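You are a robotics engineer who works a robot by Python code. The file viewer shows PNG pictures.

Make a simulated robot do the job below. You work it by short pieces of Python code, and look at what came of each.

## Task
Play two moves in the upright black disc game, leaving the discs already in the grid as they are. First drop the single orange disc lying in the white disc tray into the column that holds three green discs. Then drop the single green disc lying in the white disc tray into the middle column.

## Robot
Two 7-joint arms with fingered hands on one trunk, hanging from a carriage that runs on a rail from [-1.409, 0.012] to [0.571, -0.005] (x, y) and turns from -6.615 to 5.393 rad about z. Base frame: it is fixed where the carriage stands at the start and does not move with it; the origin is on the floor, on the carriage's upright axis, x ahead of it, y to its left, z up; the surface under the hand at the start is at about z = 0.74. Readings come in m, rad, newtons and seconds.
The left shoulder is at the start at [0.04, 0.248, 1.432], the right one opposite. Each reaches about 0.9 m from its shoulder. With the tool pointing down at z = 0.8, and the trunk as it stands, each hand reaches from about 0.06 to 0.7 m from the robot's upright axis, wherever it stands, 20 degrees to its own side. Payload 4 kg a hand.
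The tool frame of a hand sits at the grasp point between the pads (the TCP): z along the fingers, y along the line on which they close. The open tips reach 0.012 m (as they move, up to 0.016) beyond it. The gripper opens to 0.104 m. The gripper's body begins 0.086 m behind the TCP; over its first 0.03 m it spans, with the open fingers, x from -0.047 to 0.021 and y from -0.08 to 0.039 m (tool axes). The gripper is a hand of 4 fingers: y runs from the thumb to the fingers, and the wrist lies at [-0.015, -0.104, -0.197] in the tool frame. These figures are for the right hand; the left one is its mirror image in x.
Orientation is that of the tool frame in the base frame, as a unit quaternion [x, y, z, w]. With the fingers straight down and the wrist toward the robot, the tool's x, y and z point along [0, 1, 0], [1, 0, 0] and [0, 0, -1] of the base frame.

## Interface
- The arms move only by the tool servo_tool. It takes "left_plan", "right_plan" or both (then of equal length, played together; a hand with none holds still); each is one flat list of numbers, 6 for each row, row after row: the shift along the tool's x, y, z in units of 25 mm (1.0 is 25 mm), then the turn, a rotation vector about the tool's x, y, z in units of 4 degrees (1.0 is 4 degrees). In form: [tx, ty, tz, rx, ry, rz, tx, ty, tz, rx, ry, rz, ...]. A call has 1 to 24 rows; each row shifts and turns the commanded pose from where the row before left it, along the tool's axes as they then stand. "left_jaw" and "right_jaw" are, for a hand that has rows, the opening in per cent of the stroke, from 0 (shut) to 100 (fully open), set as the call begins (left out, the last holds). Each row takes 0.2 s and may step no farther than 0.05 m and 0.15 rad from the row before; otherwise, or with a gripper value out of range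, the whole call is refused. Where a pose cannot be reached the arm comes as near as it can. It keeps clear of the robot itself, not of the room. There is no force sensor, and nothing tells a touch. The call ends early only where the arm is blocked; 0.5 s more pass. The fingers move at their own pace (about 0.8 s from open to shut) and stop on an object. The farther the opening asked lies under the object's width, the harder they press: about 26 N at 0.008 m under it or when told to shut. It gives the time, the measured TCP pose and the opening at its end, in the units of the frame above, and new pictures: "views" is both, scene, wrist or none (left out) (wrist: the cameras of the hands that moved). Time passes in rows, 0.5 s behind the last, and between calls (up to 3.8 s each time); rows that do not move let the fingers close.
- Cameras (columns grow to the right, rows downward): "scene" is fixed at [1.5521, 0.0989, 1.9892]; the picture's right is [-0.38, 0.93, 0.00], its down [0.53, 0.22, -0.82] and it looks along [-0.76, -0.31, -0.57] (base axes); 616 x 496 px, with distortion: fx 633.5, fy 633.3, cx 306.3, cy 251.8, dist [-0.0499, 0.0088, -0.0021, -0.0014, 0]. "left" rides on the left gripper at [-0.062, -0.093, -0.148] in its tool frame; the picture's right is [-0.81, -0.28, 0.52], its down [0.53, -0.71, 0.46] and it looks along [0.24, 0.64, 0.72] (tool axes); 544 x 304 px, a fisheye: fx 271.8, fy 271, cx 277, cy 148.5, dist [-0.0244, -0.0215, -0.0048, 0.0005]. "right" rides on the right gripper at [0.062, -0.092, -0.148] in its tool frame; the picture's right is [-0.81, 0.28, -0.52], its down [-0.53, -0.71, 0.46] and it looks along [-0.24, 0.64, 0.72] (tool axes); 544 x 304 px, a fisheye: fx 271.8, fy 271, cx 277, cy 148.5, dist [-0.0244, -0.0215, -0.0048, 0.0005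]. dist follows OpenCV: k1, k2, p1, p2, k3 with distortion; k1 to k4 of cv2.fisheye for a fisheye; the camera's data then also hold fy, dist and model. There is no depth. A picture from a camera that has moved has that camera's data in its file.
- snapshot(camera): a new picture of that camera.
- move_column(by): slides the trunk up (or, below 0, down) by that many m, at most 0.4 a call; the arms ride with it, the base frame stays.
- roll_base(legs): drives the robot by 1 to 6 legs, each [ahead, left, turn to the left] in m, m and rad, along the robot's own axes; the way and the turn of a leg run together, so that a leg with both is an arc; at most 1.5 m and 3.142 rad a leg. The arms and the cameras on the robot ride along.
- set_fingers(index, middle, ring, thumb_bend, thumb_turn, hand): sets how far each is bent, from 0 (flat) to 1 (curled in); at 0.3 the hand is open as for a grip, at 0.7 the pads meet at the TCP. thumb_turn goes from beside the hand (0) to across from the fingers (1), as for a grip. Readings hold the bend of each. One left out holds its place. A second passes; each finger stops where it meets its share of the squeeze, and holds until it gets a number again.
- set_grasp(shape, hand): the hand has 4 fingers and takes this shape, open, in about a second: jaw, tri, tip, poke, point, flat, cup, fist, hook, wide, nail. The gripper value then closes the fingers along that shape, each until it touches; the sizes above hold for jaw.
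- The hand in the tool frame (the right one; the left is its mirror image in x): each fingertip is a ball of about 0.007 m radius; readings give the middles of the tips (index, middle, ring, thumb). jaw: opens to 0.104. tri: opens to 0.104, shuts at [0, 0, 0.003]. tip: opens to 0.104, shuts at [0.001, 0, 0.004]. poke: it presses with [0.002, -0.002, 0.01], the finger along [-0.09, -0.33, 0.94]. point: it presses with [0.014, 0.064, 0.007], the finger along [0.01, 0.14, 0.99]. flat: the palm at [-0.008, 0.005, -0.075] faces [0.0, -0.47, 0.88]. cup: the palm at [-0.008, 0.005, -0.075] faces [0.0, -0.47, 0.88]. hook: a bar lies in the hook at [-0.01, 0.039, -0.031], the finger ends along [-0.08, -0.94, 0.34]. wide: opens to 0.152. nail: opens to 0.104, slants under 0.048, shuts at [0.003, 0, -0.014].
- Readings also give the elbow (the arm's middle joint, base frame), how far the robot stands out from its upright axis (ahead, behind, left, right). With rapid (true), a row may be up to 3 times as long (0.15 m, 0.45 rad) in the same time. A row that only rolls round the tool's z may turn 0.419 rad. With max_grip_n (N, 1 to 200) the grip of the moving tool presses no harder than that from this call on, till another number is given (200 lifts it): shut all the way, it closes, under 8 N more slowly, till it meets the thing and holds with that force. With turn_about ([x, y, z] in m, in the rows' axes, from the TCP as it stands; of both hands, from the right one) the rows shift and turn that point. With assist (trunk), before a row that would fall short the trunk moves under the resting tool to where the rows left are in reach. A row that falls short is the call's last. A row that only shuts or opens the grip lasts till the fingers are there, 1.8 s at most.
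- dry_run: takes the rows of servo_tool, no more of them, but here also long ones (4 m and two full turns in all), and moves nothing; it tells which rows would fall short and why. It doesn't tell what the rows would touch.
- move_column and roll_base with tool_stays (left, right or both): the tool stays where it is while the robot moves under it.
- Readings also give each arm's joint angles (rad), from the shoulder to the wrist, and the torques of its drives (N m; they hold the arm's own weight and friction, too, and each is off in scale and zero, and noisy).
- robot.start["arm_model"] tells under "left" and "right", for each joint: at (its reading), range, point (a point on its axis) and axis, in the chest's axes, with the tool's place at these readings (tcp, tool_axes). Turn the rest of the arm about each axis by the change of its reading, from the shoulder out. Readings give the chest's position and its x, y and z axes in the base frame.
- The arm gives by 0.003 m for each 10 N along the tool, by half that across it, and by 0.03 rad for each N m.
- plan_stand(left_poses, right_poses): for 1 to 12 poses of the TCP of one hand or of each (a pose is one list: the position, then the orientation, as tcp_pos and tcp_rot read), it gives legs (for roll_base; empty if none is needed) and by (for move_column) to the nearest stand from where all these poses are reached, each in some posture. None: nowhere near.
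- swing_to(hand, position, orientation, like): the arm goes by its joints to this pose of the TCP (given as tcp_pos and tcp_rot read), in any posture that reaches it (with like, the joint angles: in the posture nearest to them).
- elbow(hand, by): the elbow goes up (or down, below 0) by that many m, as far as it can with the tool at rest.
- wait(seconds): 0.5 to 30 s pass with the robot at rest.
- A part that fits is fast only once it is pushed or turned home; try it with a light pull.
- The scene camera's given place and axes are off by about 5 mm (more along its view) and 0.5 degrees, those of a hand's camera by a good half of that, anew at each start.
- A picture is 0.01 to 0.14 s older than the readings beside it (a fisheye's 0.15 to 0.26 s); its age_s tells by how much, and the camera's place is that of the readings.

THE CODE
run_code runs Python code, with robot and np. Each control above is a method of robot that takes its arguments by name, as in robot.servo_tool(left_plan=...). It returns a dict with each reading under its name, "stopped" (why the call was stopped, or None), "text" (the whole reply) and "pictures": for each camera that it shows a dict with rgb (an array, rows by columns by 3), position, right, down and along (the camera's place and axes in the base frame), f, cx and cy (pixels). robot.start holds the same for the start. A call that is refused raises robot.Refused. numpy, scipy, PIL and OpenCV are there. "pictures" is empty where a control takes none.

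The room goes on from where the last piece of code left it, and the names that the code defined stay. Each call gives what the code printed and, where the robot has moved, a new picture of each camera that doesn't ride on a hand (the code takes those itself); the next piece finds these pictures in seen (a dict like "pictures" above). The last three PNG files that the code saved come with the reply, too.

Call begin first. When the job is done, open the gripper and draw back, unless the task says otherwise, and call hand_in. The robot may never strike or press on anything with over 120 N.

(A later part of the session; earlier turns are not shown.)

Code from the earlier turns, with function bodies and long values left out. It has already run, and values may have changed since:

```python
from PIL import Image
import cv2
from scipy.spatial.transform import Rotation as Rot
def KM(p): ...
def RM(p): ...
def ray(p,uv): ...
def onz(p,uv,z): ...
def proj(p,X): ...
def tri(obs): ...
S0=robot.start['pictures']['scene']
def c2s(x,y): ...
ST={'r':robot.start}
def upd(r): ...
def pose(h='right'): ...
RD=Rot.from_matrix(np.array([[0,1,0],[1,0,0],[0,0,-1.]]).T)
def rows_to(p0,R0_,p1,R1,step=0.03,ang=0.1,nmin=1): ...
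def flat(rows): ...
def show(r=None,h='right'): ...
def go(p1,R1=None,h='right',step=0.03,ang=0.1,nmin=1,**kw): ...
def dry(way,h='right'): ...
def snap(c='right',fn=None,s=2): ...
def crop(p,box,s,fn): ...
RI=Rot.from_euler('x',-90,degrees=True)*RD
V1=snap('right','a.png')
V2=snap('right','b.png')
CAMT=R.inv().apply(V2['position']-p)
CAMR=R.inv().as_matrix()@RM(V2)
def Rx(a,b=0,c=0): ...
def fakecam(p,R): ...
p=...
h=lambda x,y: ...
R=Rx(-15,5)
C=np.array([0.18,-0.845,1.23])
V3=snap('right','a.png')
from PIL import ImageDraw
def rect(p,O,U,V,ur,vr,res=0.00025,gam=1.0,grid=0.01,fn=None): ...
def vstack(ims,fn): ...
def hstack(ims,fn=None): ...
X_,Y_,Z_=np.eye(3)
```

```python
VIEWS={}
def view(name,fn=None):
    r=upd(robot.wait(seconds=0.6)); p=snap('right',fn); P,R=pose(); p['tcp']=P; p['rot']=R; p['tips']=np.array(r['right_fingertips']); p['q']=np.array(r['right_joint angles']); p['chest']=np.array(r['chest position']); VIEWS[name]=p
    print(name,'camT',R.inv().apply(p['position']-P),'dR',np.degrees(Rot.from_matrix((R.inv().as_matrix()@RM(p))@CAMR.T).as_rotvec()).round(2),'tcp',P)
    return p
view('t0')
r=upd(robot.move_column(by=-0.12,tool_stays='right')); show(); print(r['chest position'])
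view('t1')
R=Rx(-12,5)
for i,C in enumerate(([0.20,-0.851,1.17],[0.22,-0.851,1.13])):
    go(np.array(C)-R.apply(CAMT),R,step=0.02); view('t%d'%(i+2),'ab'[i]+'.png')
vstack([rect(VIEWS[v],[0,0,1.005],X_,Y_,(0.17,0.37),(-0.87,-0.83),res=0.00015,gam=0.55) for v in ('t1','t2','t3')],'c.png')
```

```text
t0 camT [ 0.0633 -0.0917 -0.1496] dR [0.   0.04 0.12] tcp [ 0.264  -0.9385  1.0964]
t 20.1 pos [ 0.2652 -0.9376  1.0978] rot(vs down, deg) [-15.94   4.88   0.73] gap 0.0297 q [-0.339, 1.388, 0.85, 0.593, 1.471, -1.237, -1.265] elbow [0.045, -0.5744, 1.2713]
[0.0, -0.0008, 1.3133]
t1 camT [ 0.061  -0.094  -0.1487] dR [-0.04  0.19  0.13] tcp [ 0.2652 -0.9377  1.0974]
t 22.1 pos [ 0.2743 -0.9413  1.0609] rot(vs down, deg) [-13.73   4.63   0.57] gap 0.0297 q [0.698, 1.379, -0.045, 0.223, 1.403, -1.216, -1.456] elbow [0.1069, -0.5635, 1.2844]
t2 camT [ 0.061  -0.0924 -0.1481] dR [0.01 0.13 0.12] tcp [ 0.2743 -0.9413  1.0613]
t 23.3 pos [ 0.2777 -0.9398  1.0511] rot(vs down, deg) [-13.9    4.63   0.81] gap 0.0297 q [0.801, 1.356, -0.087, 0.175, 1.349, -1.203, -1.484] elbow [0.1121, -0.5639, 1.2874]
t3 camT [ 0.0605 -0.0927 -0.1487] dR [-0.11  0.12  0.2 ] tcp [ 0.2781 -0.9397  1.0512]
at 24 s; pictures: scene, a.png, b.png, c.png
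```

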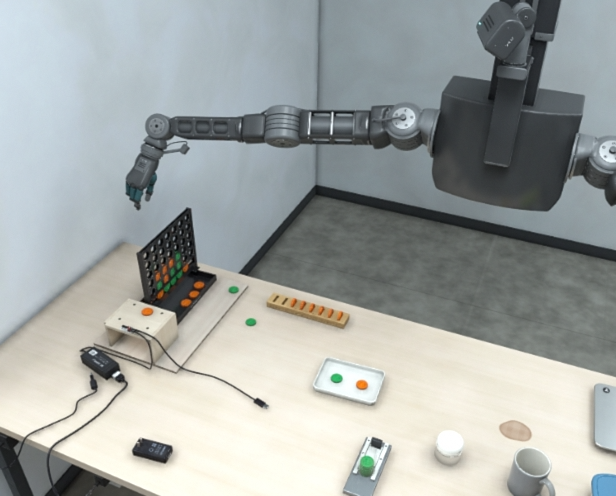

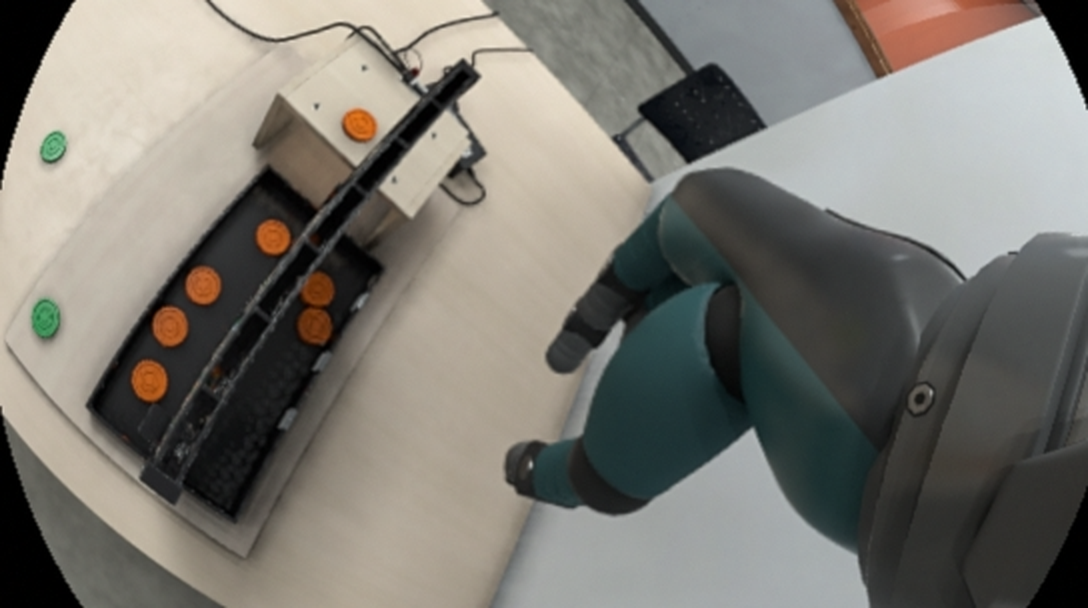

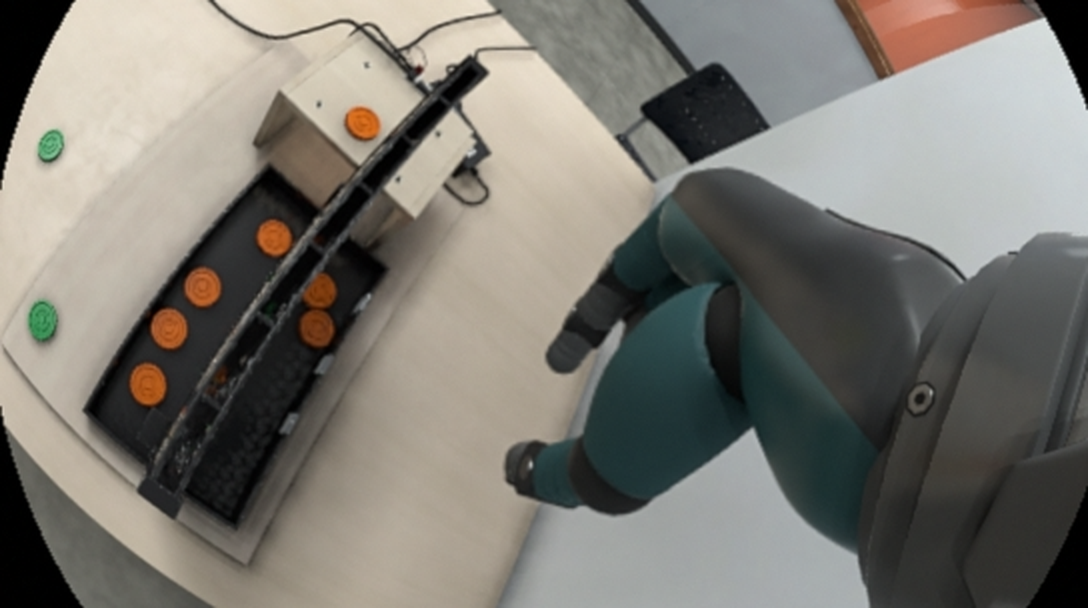

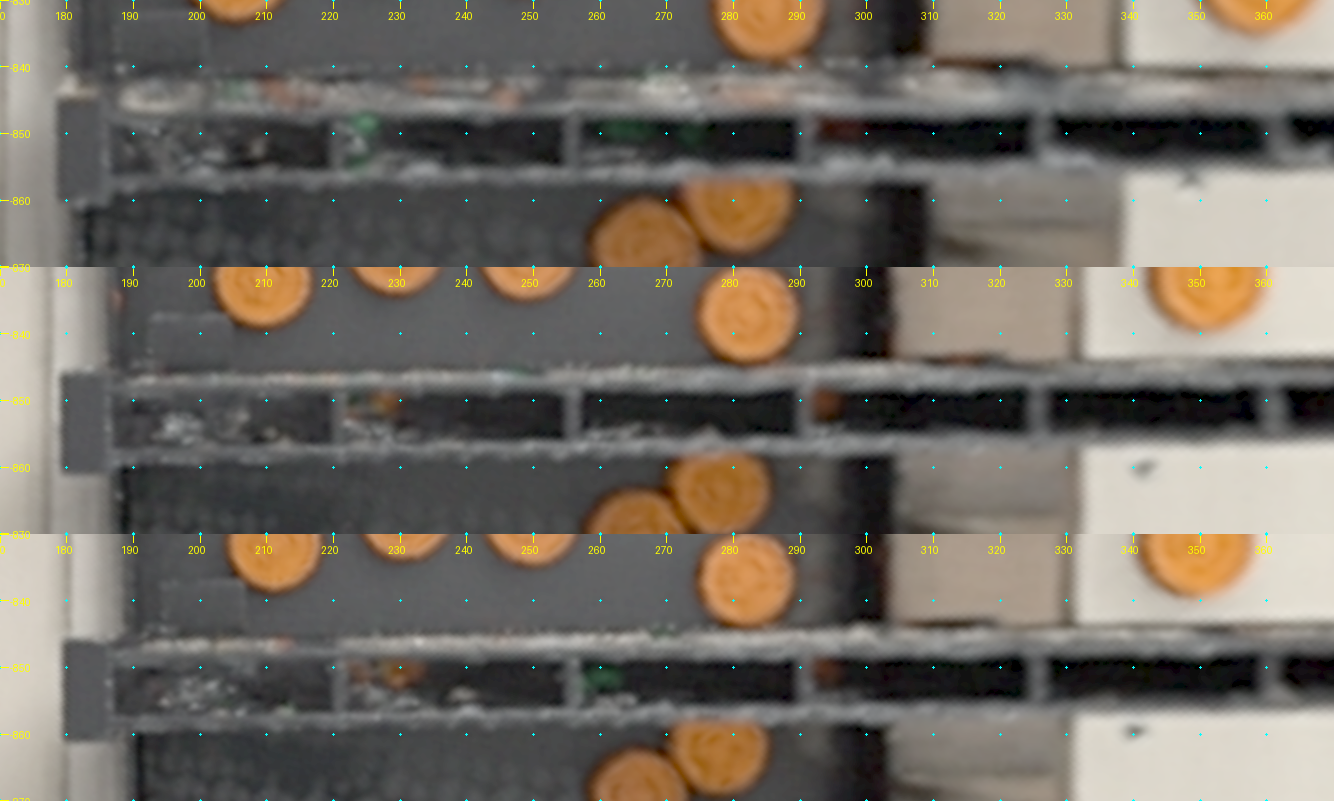

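```python
def go(p1,R1=None,h='right',step=0.03,ang=0.1,nmin=1,quiet=False,**kw):
    p0,R0_=pose(h); R1=R0_ if R1 is None else R1
    rows=rows_to(p0,R0_,np.array(p1,float),R1,step,ang,nmin)
    for i in range(0,len(rows),24):
        r=upd(robot.servo_tool(**{h+'_plan':flat(rows[i:i+24])},**kw))
        if r['stopped'] or 'short' in r['text']: print(r['text'][:600]); raise RuntimeError('short')
    if not quiet: show(r,h)
    return r
print(ST['r']['text'][:300])
go([0.27,-0.92,1.11],Rx(-25))
go([0.27,-0.78,1.13],Rx(-50)); view('m0')
go([0.27,-0.76,1.08],Rx(-75)); view('m1')
go([0.2735,-0.78,1.06],RI); view('i0','a.png')
go([0.2735,-0.85,1.06],RI); view('i1','b.png')
```

```text
t: 23.9
left_tcp_pos: [0.6405, 0.4023, 1.2011]
left_tcp_rot: [0.707, 0.707, -0.001, -0.001]
left_finger_gap: 0.1037
left_shape: jaw
left_bend: [0.3, 0.3, 0.3, 0.3, 0.97]
left_fingertips: [[-0.0058, 0.0576, 0.0028], [0.011, 0.0593, 0.0045], [0.0291, 0.0605, 0.0004], [-0.0003, -0.0591, 0.0024]]
left_j
t 27.6 pos [ 0.2695 -0.9215  1.1132] rot(vs down, deg) [-24.5    0.16  -0.33] gap 0.0297 q [0.614, 0.908, 1.269, 1.044, 0.229, -1.567, -1.546] elbow [0.1488, -0.5187, 1.1751]
t 29.7 pos [ 0.2701 -0.7788  1.1287] rot(vs down, deg) [-50.3   -0.08   0.17] gap 0.0297 q [0.389, 0.286, 1.297, 2.023, 0.25, -1.515, -1.649] elbow [0.1628, -0.3707, 1.0384]
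m0 camT [ 0.0612 -0.0927 -0.1491] dR [-0.    0.06 -0.03] tcp [ 0.27   -0.7788  1.1286]
t 32.5 pos [ 0.2697 -0.7603  1.0799] rot(vs down, deg) [-75.18  -0.09  -0.09] gap 0.0297 q [0.143, -0.049, 1.281, 2.11, 0.438, -0.855, -1.943] elbow [0.0959, -0.2633, 0.9931]
m1 camT [ 0.0619 -0.0929 -0.1492] dR [0.01 0.1  0.1 ] tcp [ 0.2698 -0.7603  1.0798]
t 34.2 pos [ 0.273  -0.7819  1.0596] rot(vs down, deg) [-89.94   0.18  -0.27] gap 0.0297 q [-0.124, 0.009, 1.127, 1.943, 0.578, -0.36, -1.998] elbow [0.0118, -0.2794, 0.9929]
i0 camT [ 0.0616 -0.0926 -0.1479] dR [-0.08  0.08  0.07] tcp [ 0.2731 -0.7818  1.0595]
t 35.8 pos [ 0.2715 -0.85    1.0588] rot(vs down, deg) [-89.77  -0.18   0.18] gap 0.0297 q [-0.162, 0.227, 1.126, 1.721, 0.705, -0.309, -2.002] elbow [0.0041, -0.348, 1.0063]
i1 camT [ 0.0628 -0.0919 -0.1487] dR [ 0.06 -0.07  0.01] tcp [ 0.2719 -0.8496  1.0587]
at 36 s; pictures: scene, a.png, b.png
```

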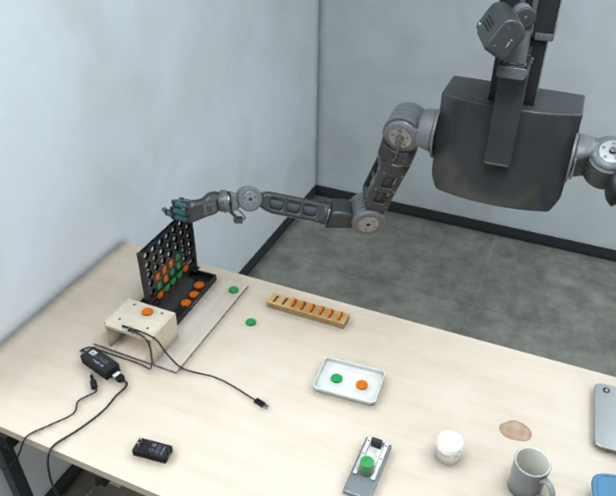

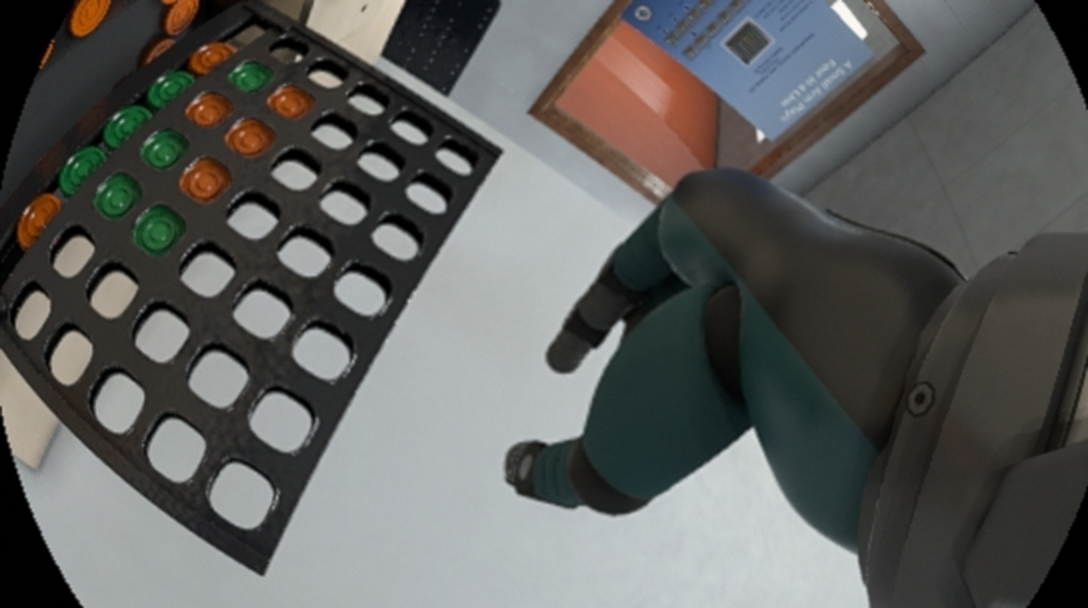

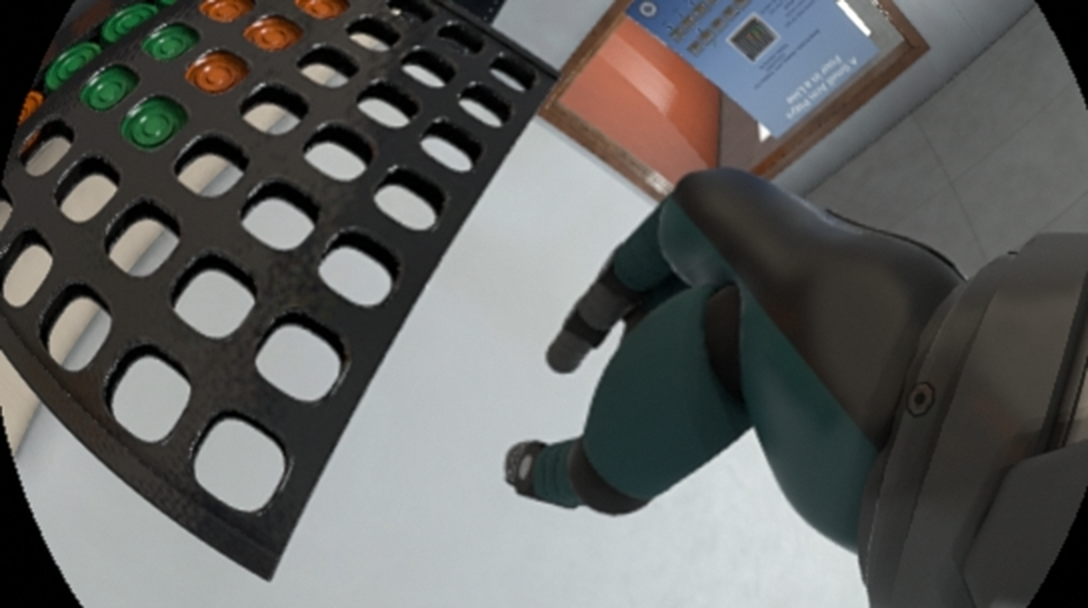

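```python
go([0.31,-0.85,1.05],RI); view('i2')
go([0.235,-0.85,1.05],RI); view('i3')
go([0.235,-0.79,1.05],RI)
go([0.235,-0.79,1.0],RI); view('i4')
go([0.33,-0.78,1.02],Rx(-90,0,-20)); view('i5','a.png')
go([0.30,-0.77,1.06],Rx(-80,25,-20)); view('i6','b.png')
go([0.27,-0.77,1.08],Rx(-70,-20,0)); view('i7','c.png')
```

```text
t 37.2 pos [ 0.3128 -0.8501  1.0507] rot(vs down, deg) [-90.51   0.45  -0.  ] gap 0.0297 q [-0.049, 0.229, 1.08, 1.651, 0.6, -0.278, -2.009] elbow [0.0374, -0.3498, 1.0061]
i2 camT [ 0.0623 -0.0934 -0.1483] dR [-0.01  0.09  0.03] tcp [ 0.3124 -0.8499  1.0503]
t 38.8 pos [ 0.2348 -0.85    1.0518] rot(vs down, deg) [-89.71   0.18  -0.09] gap 0.0297 q [-0.305, 0.229, 1.136, 1.742, 0.784, -0.25, -1.958] elbow [-0.0426, -0.3506, 1.0171]
i3 camT [ 0.0622 -0.0929 -0.148 ] dR [-0.11  0.02  0.14] tcp [ 0.2347 -0.8502  1.0515]
t 40.4 pos [ 0.2338 -0.7899  1.0495] rot(vs down, deg) [-89.77  -0.36   0.18] gap 0.0297 q [-0.284, 0.037, 1.136, 1.936, 0.721, -0.293, -1.99] elbow [-0.0386, -0.2853, 1.0013]
t 41.2 pos [ 0.2347 -0.7893  1.0008] rot(vs down, deg) [-90.29   0.    -0.09] gap 0.0297 q [-0.365, 0.059, 1.04, 1.817, 0.77, -0.105, -1.997] elbow [-0.058, -0.2949, 1.013]
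i4 camT [ 0.0631 -0.0912 -0.15  ] dR [ 0.13 -0.01  0.14] tcp [ 0.2345 -0.7894  1.001 ]
t 43.0 pos [ 0.3319 -0.781   1.0181] rot(vs down, deg) [-89.15  15.91 -15.82] gap 0.0297 q [0.489, -0.176, 1.314, 1.693, 0.058, -0.086, -2.147] elbow [0.1976, -0.222, 1.0328]
i5 camT [ 0.0624 -0.0925 -0.148 ] dR [0.04 0.1  0.2 ] tcp [ 0.3325 -0.7798  1.0176]
t 45.0 pos [ 0.3004 -0.7697  1.0597] rot(vs down, deg) [-72.92  33.99   0.7 ] gap 0.0297 q [0.586, -0.134, 1.236, 1.923, -0.564, -0.764, -1.909] elbow [0.2304, -0.2341, 1.0478]
i6 camT [ 0.0623 -0.0942 -0.1489] dR [-0.15 -0.01  0.09] tcp [ 0.3004 -0.7697  1.0597]
t 47.8 pos [ 0.2675 -0.7711  1.081 ] rot(vs down, deg) [-69.35 -17.16 -11.88] gap 0.0297 q [-0.045, 0.01, 1.258, 2.046, 0.73, -0.642, -1.681] elbow [0.0352, -0.2823, 0.9901]
i7 camT [ 0.0616 -0.0929 -0.1482] dR [-0.03 -0.19  0.07] tcp [ 0.2675 -0.771   1.0809]
at 48 s; pictures: scene, a.png, b.png, c.png
```

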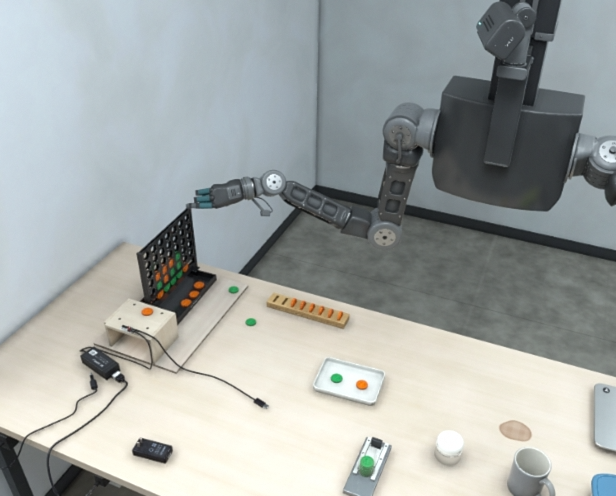

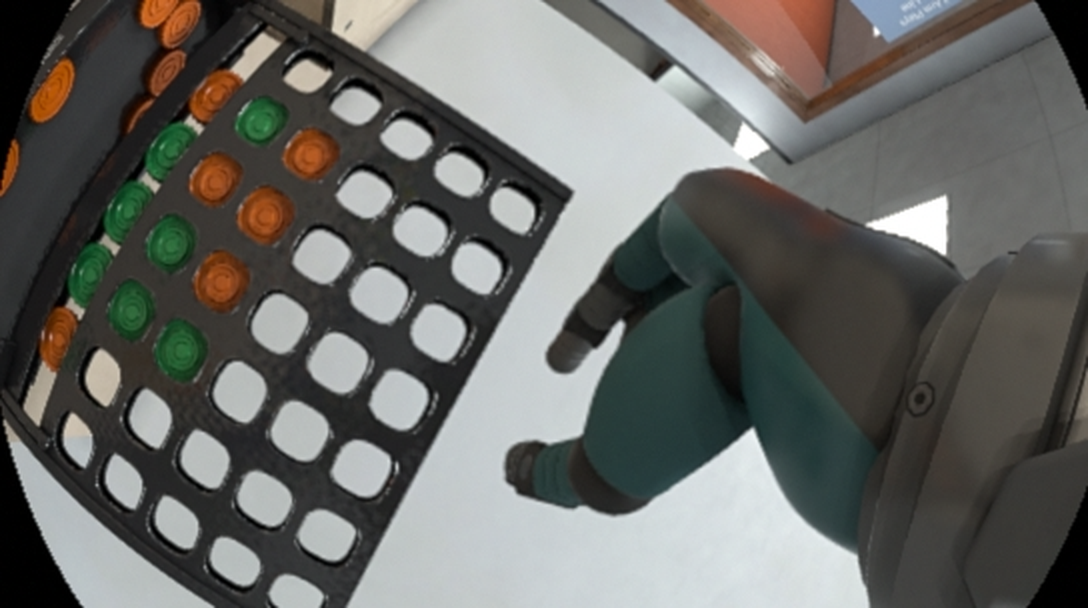

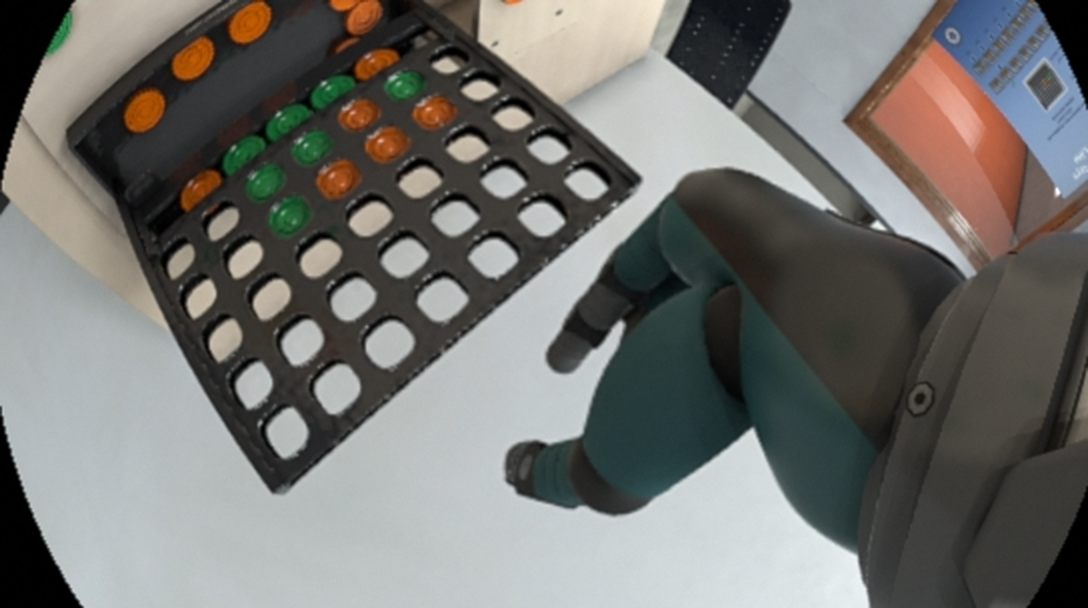

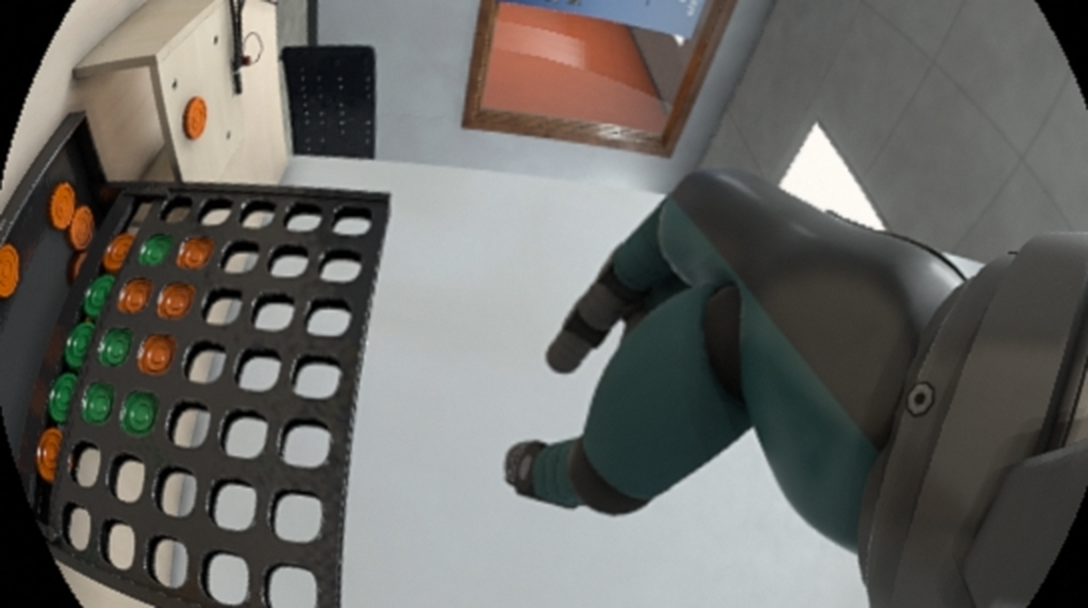

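```python
from scipy.optimize import least_squares
from scipy import ndimage as ndi
# grid frame: origin = centre of the top hole of the middle column, on the mid-plane
G=dict(o=np.array([0.3085,-0.8513,0.980]),R=Rot.from_euler('z',0.7,degrees=True),px=0.035,pz=0.032)
def gpt(G,c,r): return G['o']+G['R'].apply(np.c_[np.atleast_1d(c)*G['px'],np.zeros(np.size(c)),-np.atleast_1d(r)*G['pz']])
def holes(p,G=G,rows=(0,1,2,3,4)):
    out=[]; gray=p['rgb'].astype(np.float32).mean(2); res=0.0002
    us=np.arange(-0.0175,0.01751,res); uu,vv=np.meshgrid(us,us)
    U=G['R'].apply(X_); V=G['R'].apply(Z_)
    for r in rows:
        for c in range(-3,4):
            if r>=3 and c in(-1,0,1,2): continue
            O=gpt(G,c,r)[0]; X=O+uu[...,None]*U+vv[...,None]*V
            uv=proj(p,X.reshape(-1,3)).reshape(len(us),len(us),2).astype(np.float32)
            im=cv2.remap(gray,uv[...,0],uv[...,1],cv2.INTER_CUBIC,borderValue=255)
            n=len(us)//2; cen=im[n-15:n+15,n-15:n+15]; hi=np.median(cen)
            if hi<120 or cen.std()>8: continue
            m=im>(hi+35)/2; m=ndi.binary_opening(m,iterations=4); lab,_=ndi.label(m); k=lab[n,n]
            if k==0: continue
            m=lab==k
            if m[0].any() or m[-1].any() or m[:,0].any() or m[:,-1].any(): continue
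            if uv[m][:,0].min()<2 or uv[m][:,0].max()>541 or uv[m][:,1].min()<2 or uv[m][:,1].max()>301: continue
            if m.sum()*res*res<150e-6: continue
            core=ndi.binary_erosion(m,iterations=8)
            if im[core].std()>9: continue
            P=O+uu[m].mean()*U+vv[m].mean()*V
            out.append((c,r,*proj(p,P)))
    return np.array(out)
names=['m0','m1','i0','i1','i2','i3','i4','i5','i6','i7']
def corr(p,he):
    q=dict(p); M=RM(p); q['position']=p['position']+M@he[:3]; M2=M@Rot.from_rotvec(he[3:6]).as_matrix()
    q.update(right=M2[:,0],down=M2[:,1],along=M2[:,2]); return q
HE=np.zeros(6)
for it in range(2):
    H={n:holes(corr(VIEWS[n],HE),G) for n in names}
    def unpack(x): return dict(o=x[:3],R=Rot.from_rotvec(x[3:6]),px=x[6],pz=x[7]),x[8:14]
    def f(x):
        g,he=unpack(x)
        return np.concatenate([(proj(corr(VIEWS[n],he),gpt(g,H[n][:,0],H[n][:,1]))-H[n][:,2:]).ravel() for n in names]+[he[:3]/0.003*0.3,he[3:]/0.005*0.3])
    s=least_squares(f,np.r_[G['o'],G['R'].as_rotvec(),G['px'],G['pz'],HE],x_scale=0.001,loss='soft_l1',f_scale=0.3)
    G,HE=unpack(s.x)
    print(G['o'],np.degrees(G['R'].as_rotvec()),G['px'],G['pz'],HE[:3]*1000,np.degrees(HE[3:]),s.fun.std())
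for n in names:
    e=proj(corr(VIEWS[n],HE),gpt(G,H[n][:,0],H[n][:,1]))-H[n][:,2:]; print(n,len(e),e.mean(0),e.std(0))
```

```text
[ 0.3099 -0.8523  0.9789] [ 0.3348 -0.0791  0.8183] 0.035804204465259615 0.03207740471683946 [-2.6317 -1.208  -0.5651] [-0.2406  0.0884 -0.016 ] 0.5706703378318897
[ 0.3101 -0.8511  0.9783] [ 0.3748 -0.1691  0.6708] 0.03595944340746325 0.032172494087405315 [-1.8177 -1.8063 -1.849 ] [-0.1983 -0.0891  0.1245] 0.5659758234023373
m0 17 [ 0.5116 -0.4008] [0.1093 0.2487]
m1 23 [-0.4337 -0.1113] [0.1615 0.1461]
i0 26 [-0.6363 -0.8574] [0.2175 0.1401]
i1 11 [0.2006 0.4925] [0.1998 0.3836]
i2 14 [ 0.2247 -0.8969] [0.2053 0.497 ]
i3 13 [-0.8561 -0.0076] [0.1981 0.2064]
i4 22 [-0.181   0.6411] [0.195  0.1601]
i5 26 [0.7579 0.7324] [0.302  0.3747]
i6 27 [0.1367 0.0358] [0.2977 0.1922]
i7 17 [0.0566 0.0149] [0.0591 0.0729]
at 48 s; pictures: none, as the robot has not moved
```

```python
def setcam(p,pos,M):
    q=dict(p); q.update(position=pos,right=M[:,0],down=M[:,1],along=M[:,2]); return q
allv=list(VIEWS.values())
CAMT=np.mean([v['rot'].inv().apply(v['position']-v['tcp']) for v in allv],0)
CAMR=Rot.from_matrix([v['rot'].inv().as_matrix()@RM(v) for v in allv]).mean().as_matrix(); print(CAMT)
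def toolpose(p):
    # mean of the two readings of the tool's pose
    R2=Rot.from_matrix(RM(p)@CAMR.T); R=Rot.concatenate([R2,p['rot']]).mean()
    return 0.5*(p['tcp']+p['position']-R.apply(CAMT)),R
def camof(p,P,R,he): return corr(setcam(p,P+R.apply(CAMT),R.as_matrix()@CAMR),he)
def f(x,ret=False):
    g,he=unpack(x); out=[he[:3]/0.003,he[3:]/0.005]; cams={}
    for i,n in enumerate(names):
        d=x[14+6*i:20+6*i]; P,R=toolpose(VIEWS[n]); c=camof(VIEWS[n],P+d[:3],Rot.from_rotvec(d[3:])*R,he); cams[n]=c
        out+=[(proj(c,gpt(g,H[n][:,0],H[n][:,1]))-H[n][:,2:]).ravel()/0.12,d[:3]/0.0005,d[3:]/0.001]
    return cams if ret else np.concatenate(out)
s=least_squares(f,np.r_[G['o'],G['R'].as_rotvec(),G['px'],G['pz'],HE,np.zeros(6*len(names))],x_scale=0.001,loss='soft_l1',f_scale=2)
G,HE=unpack(s.x); sd=np.sqrt(np.diag(np.linalg.inv(s.jac.T@s.jac)))
print(G['o'],np.degrees(G['R'].as_rotvec()),G['px'],G['pz'],HE[:3]*1000,np.degrees(HE[3:]),s.fun.std()); print(sd[:14]*1000)
cams=f(s.x,True)
for i,n in enumerate(names):
    e=proj(cams[n],gpt(G,H[n][:,0],H[n][:,1]))-H[n][:,2:]; print(n,len(e),e.std(0),s.x[14+6*i:20+6*i]*1000)
GU,GN,GV=G['R'].apply(X_),G['R'].apply(Y_),G['R'].apply(Z_)
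vstack([rect(cams[n],G['o']+GN*0.006,GU,GV,(-0.14,0.14),(-0.02,0.04),res=0.0002,gam=0.7) for n in ('i2','i5','i6')],'a.png')
```

```text
[ 0.0619 -0.0927 -0.1487]
[ 0.3098 -0.8525  0.98  ] [0.0623 0.1472 0.8113] 0.03575754491145066 0.03198272172409085 [-2.2398 -0.4228  0.5614] [-0.129   0.0643 -0.3255] 1.1027819218086643
[0.8277 0.7579 0.8597 1.7025 1.944  1.4498 0.1403 0.1261 0.7404 0.9293 1.4311 1.5111 1.5677 1.9372]
m0 17 [0.0435 0.0714] [ 0.6982 -0.3555  0.0317  0.4698 -1.3315  0.0448]
m1 23 [0.1169 0.066 ] [-0.2206  0.036  -0.8574  0.4793  0.0861  0.1549]
i0 26 [0.0653 0.1039] [ 0.1076  0.3092 -1.0115  0.1077 -0.0321  1.2409]
i1 11 [0.0674 0.1227] [ 0.5325 -0.6302  0.0942 -0.8569  0.1666 -0.1061]
i2 14 [0.1213 0.2013] [-0.0106  0.3592 -0.4287 -0.1657 -0.0547 -1.4834]
i3 13 [0.0462 0.0827] [ 0.1224 -0.3574 -0.1423 -0.1907 -0.1026 -0.5096]
i4 22 [0.1257 0.0981] [-0.5854  0.2936  0.1783  0.6227 -0.6217 -1.0044]
i5 26 [0.1613 0.1474] [-0.3692  0.0239  0.6072 -0.2626  0.4714  0.3266]
i6 27 [0.3212 0.1619] [-0.2291  0.1872  0.5093 -0.3635  0.24    0.1251]
i7 17 [0.029  0.0708] [ 0.03    0.0457  0.7966 -0.1347  0.7781  0.7822]
at 48 s; pictures: a.png
```

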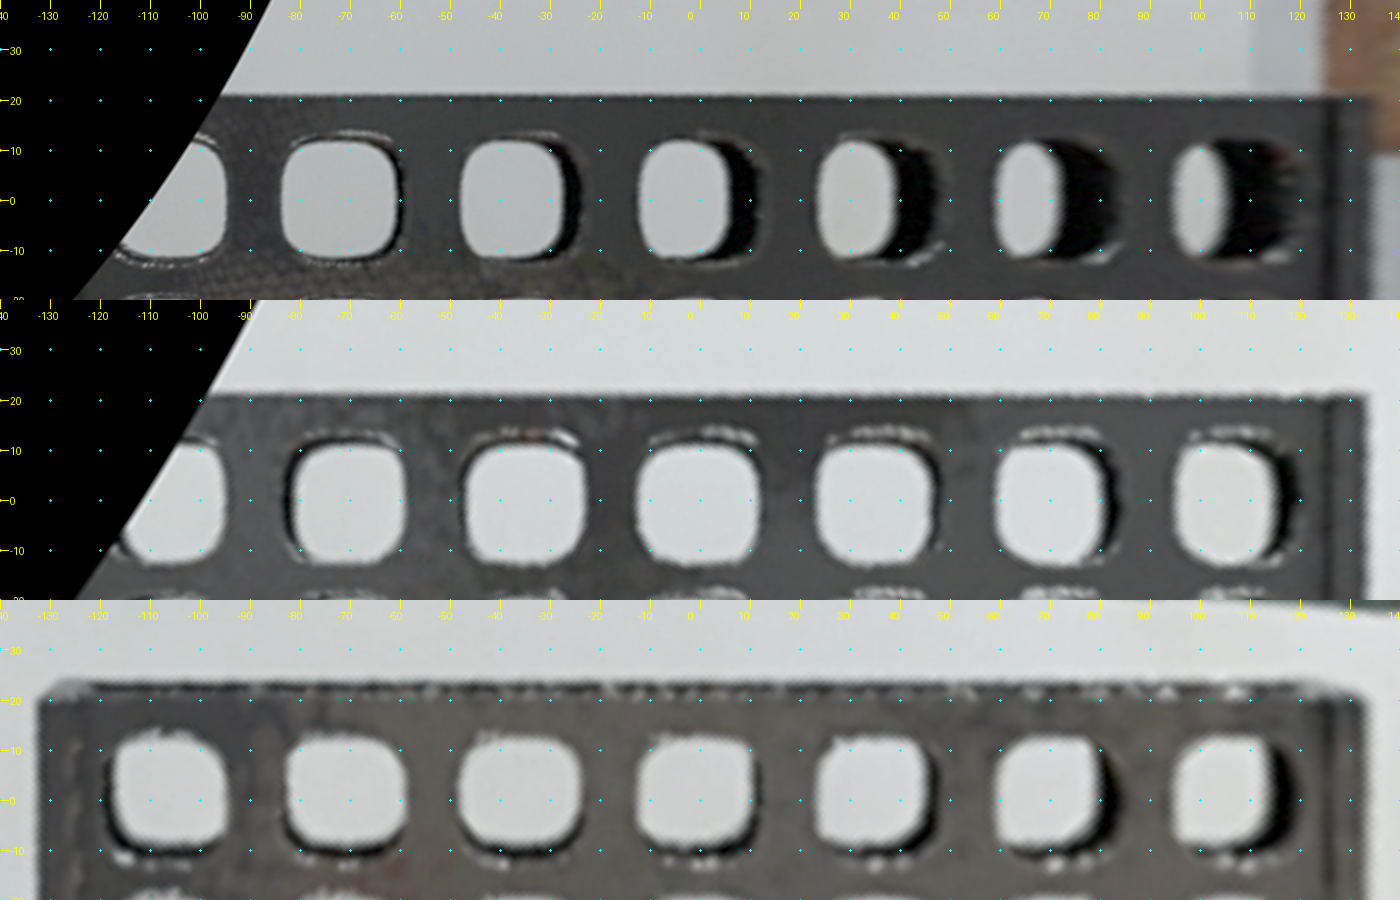

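```python
dry([([0.33,-0.55,1.05],Rx(-35)),([0.40,-0.32,0.95],RD),([0.40,-0.27,0.85],RD),([0.422,-0.205,0.75],RD)])
go([0.33,-0.55,1.05],Rx(-35))
go([0.40,-0.32,0.93],RD); view('p0')
r=upd(robot.set_grasp(shape='nail',hand='right'))
go([0.38,-0.28,0.83],RD,right_jaw=42); view('p1','a.png')
go([0.42,-0.25,0.81],RD); view('p2','b.png')
print(ST['r']['right_fingertips'],ST['r']['chest position'])
```

```text
8 every row is in reach
right fingertips at the last pose, as now bent (base frame): [[0.445, -0.206, 0.744], [0.418, -0.215, 0.795], [0.415, -0.231, 0.803], [0.399, -0.206, 0.745]]
t 50.5 pos [ 0.3306 -0.5481  1.0509] rot(vs down, deg) [-35.15  -0.08   0.  ] gap 0.0297 q [-0.333, 0.229, 0.73, 2.449, 0.264, -1.443, -0.609] elbow [-0.0392, -0.3444, 1.0152]
t 52.8 pos [ 0.3989 -0.3204  0.9273] rot(vs down, deg) [-0.24  0.08  0.  ] gap 0.0297 q [-0.346, 0.241, 0.202, 2.316, 0.305, -1.347, 0.017] elbow [-0.0376, -0.3312, 1.0077]
p0 camT [ 0.0611 -0.0918 -0.1486] dR [ 0.13 -0.02 -0.03] tcp [ 0.3987 -0.3206  0.9273]
t 55.6 pos [ 0.3785 -0.2807  0.8286] rot(vs down, deg) [-0.24  0.08  0.  ] gap 0.0373 q [-0.473, 0.195, 0.049, 2.155, 0.147, -1.038, 0.079] elbow [-0.0783, -0.3129, 1.0198]
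p1 camT [ 0.0615 -0.0907 -0.1493] dR [-0.06  0.12 -0.08] tcp [ 0.3783 -0.2805  0.8296]
t 57.3 pos [ 0.4236 -0.2503  0.8105] rot(vs down, deg) [ 0.32  0.   -0.16] gap 0.0434 q [-0.326, 0.206, -0.066, 2.014, 0.075, -1.028, 0.173] elbow [-0.0332, -0.3129, 1.0033]
p2 camT [ 0.0616 -0.0946 -0.1488] dR [-0.01 -0.29 -0.11] tcp [ 0.4235 -0.2502  0.8108]
[[0.0007, 0.0287, -0.0134], [-0.0094, -0.0039, -0.0475], [-0.025, -0.0075, -0.0547], [0.0008, -0.0302, -0.0148]] [0.0007, -0.0012, 1.3145]
at 58 s; pictures: scene, a.png, b.png
```

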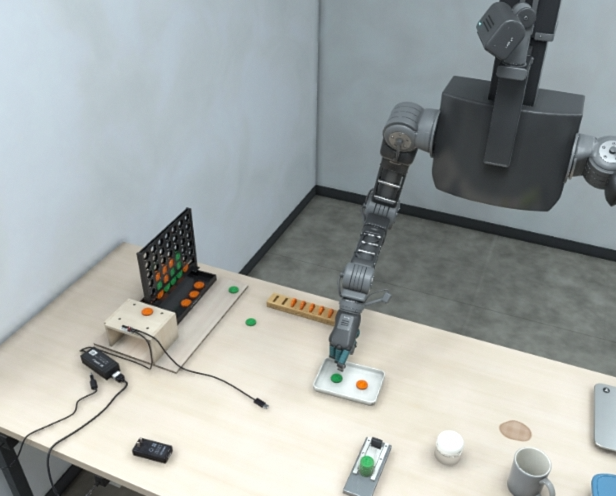

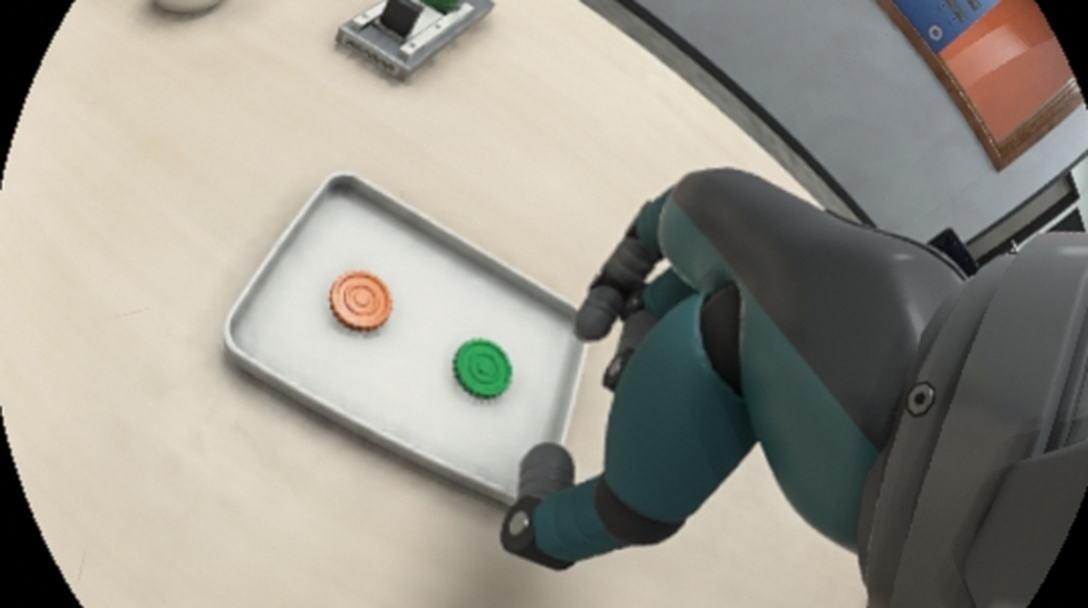

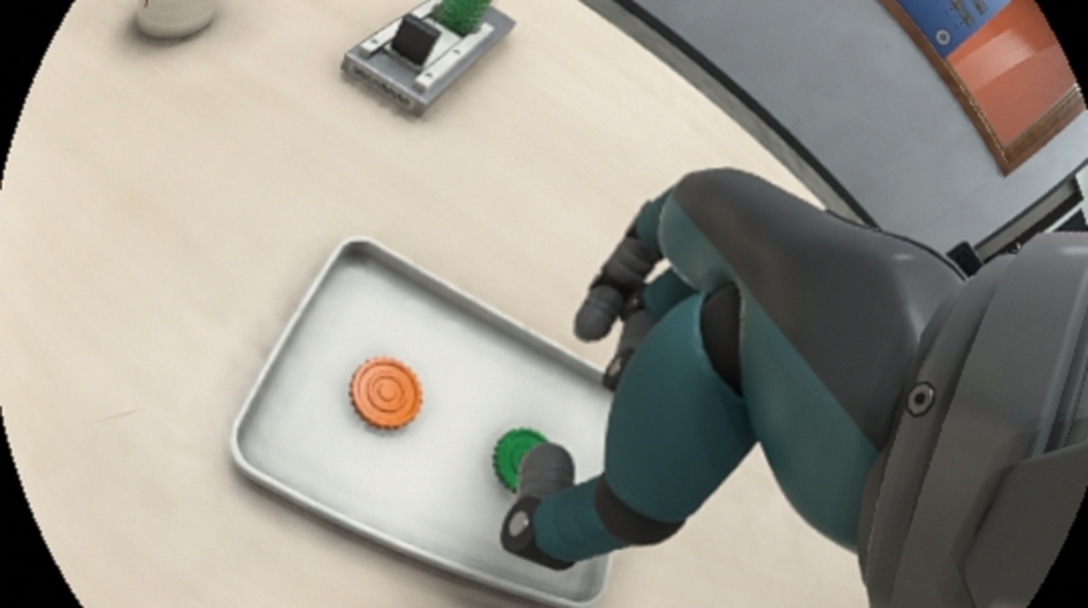

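```python
go([0.45,-0.31,0.81],RD); view('p3')
go([0.31,-0.30,0.80],RD); view('p4')
go([0.33,-0.33,0.80],Rx(0,-25)); view('p5')
def ccam(n):
    p=VIEWS[n] if isinstance(n,str) else n
    P,R=toolpose(p); return camof(p,P,R,HE)
ims=[]
for D in ([0.4223,-0.2055,0.746],[0.4257,-0.2752,0.746]):
    row=[]
    for n in ('p1','p2','p3','p4','p5'):
        c=ccam(n); u,v=proj(c,D).round().astype(int)
        row.append(Image.fromarray(c['rgb']).crop((u-25,v-25,u+25,v+25)).resize((300,300),Image.BICUBIC))
    ims.append(hstack(row))
vstack(ims,'a.png')
```

```text
t 58.9 pos [ 0.447  -0.3102  0.8107] rot(vs down, deg) [-0.16  0.32  0.  ] gap 0.0434 q [-0.257, 0.307, 0.017, 1.922, 0.236, -1.016, 0.105] elbow [-0.0055, -0.3481, 1.0082]
p3 camT [ 0.0627 -0.0924 -0.1481] dR [-0.02  0.07 -0.09] tcp [ 0.4468 -0.3101  0.8108]
t 60.9 pos [ 0.3104 -0.2995  0.8002] rot(vs down, deg) [-0.32  0.    0.  ] gap 0.0434 q [-0.709, 0.271, 0.084, 2.194, 0.18, -0.841, 0.124] elbow [-0.1404, -0.3386, 1.0582]
p4 camT [ 0.0614 -0.0912 -0.1489] dR [ 0.11  0.03 -0.08] tcp [ 0.3099 -0.2998  0.8003]
t 62.9 pos [ 0.3299 -0.3313  0.8002] rot(vs down, deg) [  0.41 -25.07   0.08] gap 0.0434 q [-0.829, 0.29, 0.127, 2.033, 0.239, -0.136, 0.08] elbow [-0.1701, -0.3426, 1.0827]
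p5 camT [ 0.0637 -0.0929 -0.147 ] dR [-0.08  0.06  0.01] tcp [ 0.3299 -0.3313  0.8001]
at 63 s; pictures: scene, a.png
```

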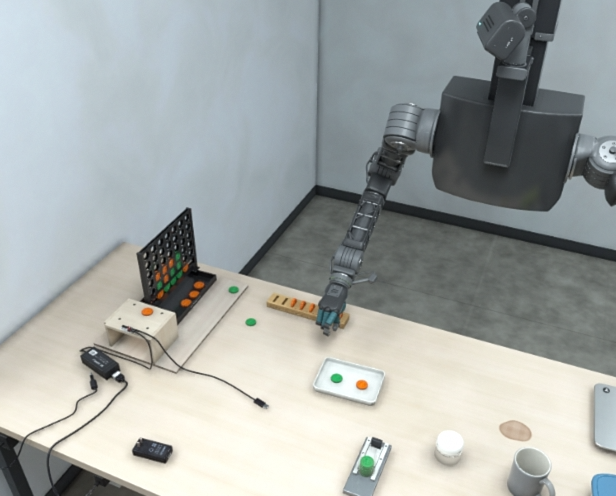

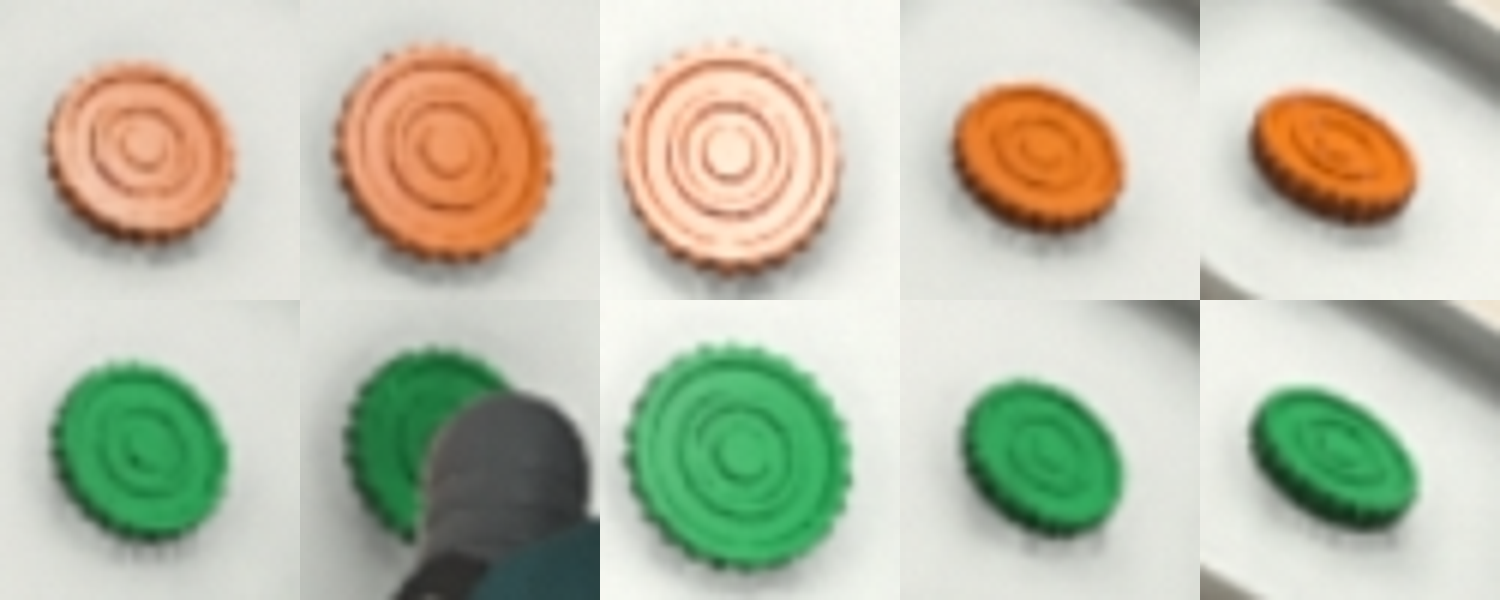

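```python
def contour(p,uv0,ch,rmax=35,n=90):
    # sub-pixel outline of a coloured disc on a light ground; ch: channel that is dark on the disc
    img=p['rgb'].astype(np.float32); sat=img.max(2)-img.min(2); g=img[...,ch]
    pts=[]; rs=np.arange(0,rmax,0.1)
    for a in np.arange(n)*2*np.pi/n:
        xs=uv0[0]+rs*np.cos(a); ys=uv0[1]+rs*np.sin(a)
        v=ndi.map_coordinates(g,[ys,xs],order=1); s_=ndi.map_coordinates(sat,[ys,xs],order=1)
        k=np.where(s_>30)[0]
        if len(k)==0: continue
        gaps=np.where(np.diff(k)>40)[0]; k=k[gaps[0]] if len(gaps) else k[-1]
        if k+45>=len(rs) or k<30: continue
        hi=np.median(v[k+25:k+45]); j0=k-30+np.argmin(v[k-30:k+15]); lo=v[j0]
        if hi<125 or hi-lo<50: continue
        j=j0+np.argmax(v[j0:]>(hi+lo)/2)
        pts.append((xs[j],ys[j]))
    return np.array(pts)
def cylres(c,pts,C,N,r,hh):
    # signed distance of each outline ray from the cylinder's silhouette, in m
    d=ray(c,pts); o=c['position']; N=N/np.linalg.norm(N)
    dn=d@N; a=o+d*(((C-o)@N)/dn)[:,None]-C       # hit on the mid-plane
    w=d/dn[:,None]-N                                # lateral run per unit height
    t=np.clip(-(a*w).sum(1)/np.maximum((w*w).sum(1),1e-9),-hh,hh)
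    return np.linalg.norm(a+w*t[:,None],axis=1)-r
DISC={}
for nm,D,ch,vs in (('o',[0.4223,-0.2055,0.746],2,('p0','p1','p2','p4','p5')),('g',[0.4257,-0.2752,0.746],0,('p0','p1','p3','p4','p5'))):
    cs=[ccam(n) for n in vs]; P=[contour(c,proj(c,D),ch) for c in cs]
    def ff(x):
        out=[]
        for i,(c,pts) in enumerate(zip(cs,P)):
            d=x[5+3*i:8+3*i]; out+=[cylres(c,pts,x[:3]+d,Z_,x[3],x[4])/0.0004,d/0.0006]
        return np.concatenate(out)
    s=least_squares(ff,np.r_[D,0.016,0.003,np.zeros(3*len(vs))],x_scale=0.001,loss='soft_l1')
    print(nm,s.x[:5]*1000,s.fun.std(),[len(q) for q in P]); print((s.x[5:]*1000).round(1)); DISC[nm]=s.x[:5]
```

```text
o [ 420.9853 -203.9548  744.2415   15.8377    2.1251] 0.8117077118901399 [90, 90, 90, 90, 90]
[-1.9 -1.1  0.4  0.3  0.2 -0.5  0.6 -0.1  0.5  0.5  0.2 -0.9 -1.3  0.4  0.1]
g [ 424.0195 -273.6403  745.1767   15.6075    2.1262] 0.5052961954615658 [90, 90, 90, 90, 90]
[-0.4 -0.7  0.1  1.2 -0.  -0.1 -0.   0.2  0.1  0.3 -0.2 -0.1 -0.7  0.6 -0. ]
at 63 s; pictures: none, as the robot has not moved
```

```python
def goto(p1,R1,n=2,**kw):
    # go from the averaged reading of the pose
    return go(p1,R1,**kw)
def fitdisc(p,ch,C0,r=0.0157,hh=0.00213,N=None,c=None,fn=None,keep=None):
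    c=c or ccam(p); pts=contour(c,proj(c,C0),ch,rmax=42,n=120)
    if keep is not None: pts=pts[keep(pts)]
    if N is None: N=Z_
    s=least_squares(lambda x:cylres(c,pts,x,N,r,hh)/0.0003,C0,x_scale=0.001,loss='cauchy')
    return s.x,pts,s.fun
def intool(p,X):
    P,R=toolpose(p); return R.inv().apply(X-P)
go([0.40,-0.24,0.80],RD)
go([0.421,-0.2052,0.775],RD,step=0.015); v=view('q0')
go([0.421,-0.2052,0.752],RD,step=0.01); v=view('q1','a.png')
for n in('q0','q1'):
    C,pts,e=fitdisc(VIEWS[n],2,DISC['o'][:3]); print(C,len(pts),e.std(),intool(VIEWS[n],C),toolpose(VIEWS[n])[0])
print(v['tips']); print(ST['r']['right_joint torques'])
c=ccam(v); P,R=toolpose(v)
im=Image.fromarray(v['rgb']).crop((210,130,350,290)).resize((840,960),Image.BICUBIC); d=ImageDraw.Draw(im)
for t in (v['tips'][0],v['tips'][3]):
    u=(proj(c,P+R.apply(t))-[210,130]+.5)*6; d.ellipse([u[0]-4,u[1]-4,u[0]+4,u[1]+4],fill=(255,0,0))
im.save('b.png')
```

```text
t 64.9 pos [ 0.4021 -0.2379  0.7995] rot(vs down, deg) [ 0.   -0.16 -0.49] gap 0.0434 q [-0.382, 0.215, -0.108, 2.033, 0.014, -0.988, 0.237] elbow [-0.0491, -0.3126, 1.0071]
t 66.0 pos [ 0.4208 -0.2063  0.7758] rot(vs down, deg) [-0.16 -0.16  0.16] gap 0.0434 q [-0.295, 0.215, -0.216, 1.911, -0.065, -0.955, 0.335] elbow [-0.0229, -0.3105, 1.0014]
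q0 camT [ 0.0627 -0.0928 -0.148 ] dR [-0.09 -0.03  0.07] tcp [ 0.4207 -0.2059  0.776 ]
t 67.6 pos [ 0.4211 -0.2052  0.7512] rot(vs down, deg) [ 0.   -0.16  0.16] gap 0.0434 q [-0.288, 0.206, -0.22, 1.84, -0.073, -0.888, 0.34] elbow [-0.0225, -0.3084, 1.0031]
q1 camT [ 0.0608 -0.0926 -0.1507] dR [-0.12 -0.09  0.14] tcp [ 0.4211 -0.2054  0.7513]
Traceback (most recent call last):
  File "code16", line 9, in fitdisc
    s=least_squares(lambda x:cylres(c,pts,x,N,r,hh)/0.0003,C0,x_scale=0.001,loss='cauchy')
  File "code16", line 9, in <lambda>
    s=least_squares(lambda x:cylres(c,pts,x,N,r,hh)/0.0003,C0,x_scale=0.001,loss='cauchy')
                             ~~~~~~^^^^^^^^^^^^^^^^
  File "code15", line 20, in cylres
    d=ray(c,pts); o=c['position']; N=N/np.linalg.norm(N)
  File "code2", line 12, in ray
    n=n.reshape(-1,2); d=np.c_[n,np.ones(len(n))]@RM(p).T
      ^^^^^^^^^
AttributeError: 'NoneType' object has no attribute 'reshape'
at 68 s; pictures: scene, a.png
```

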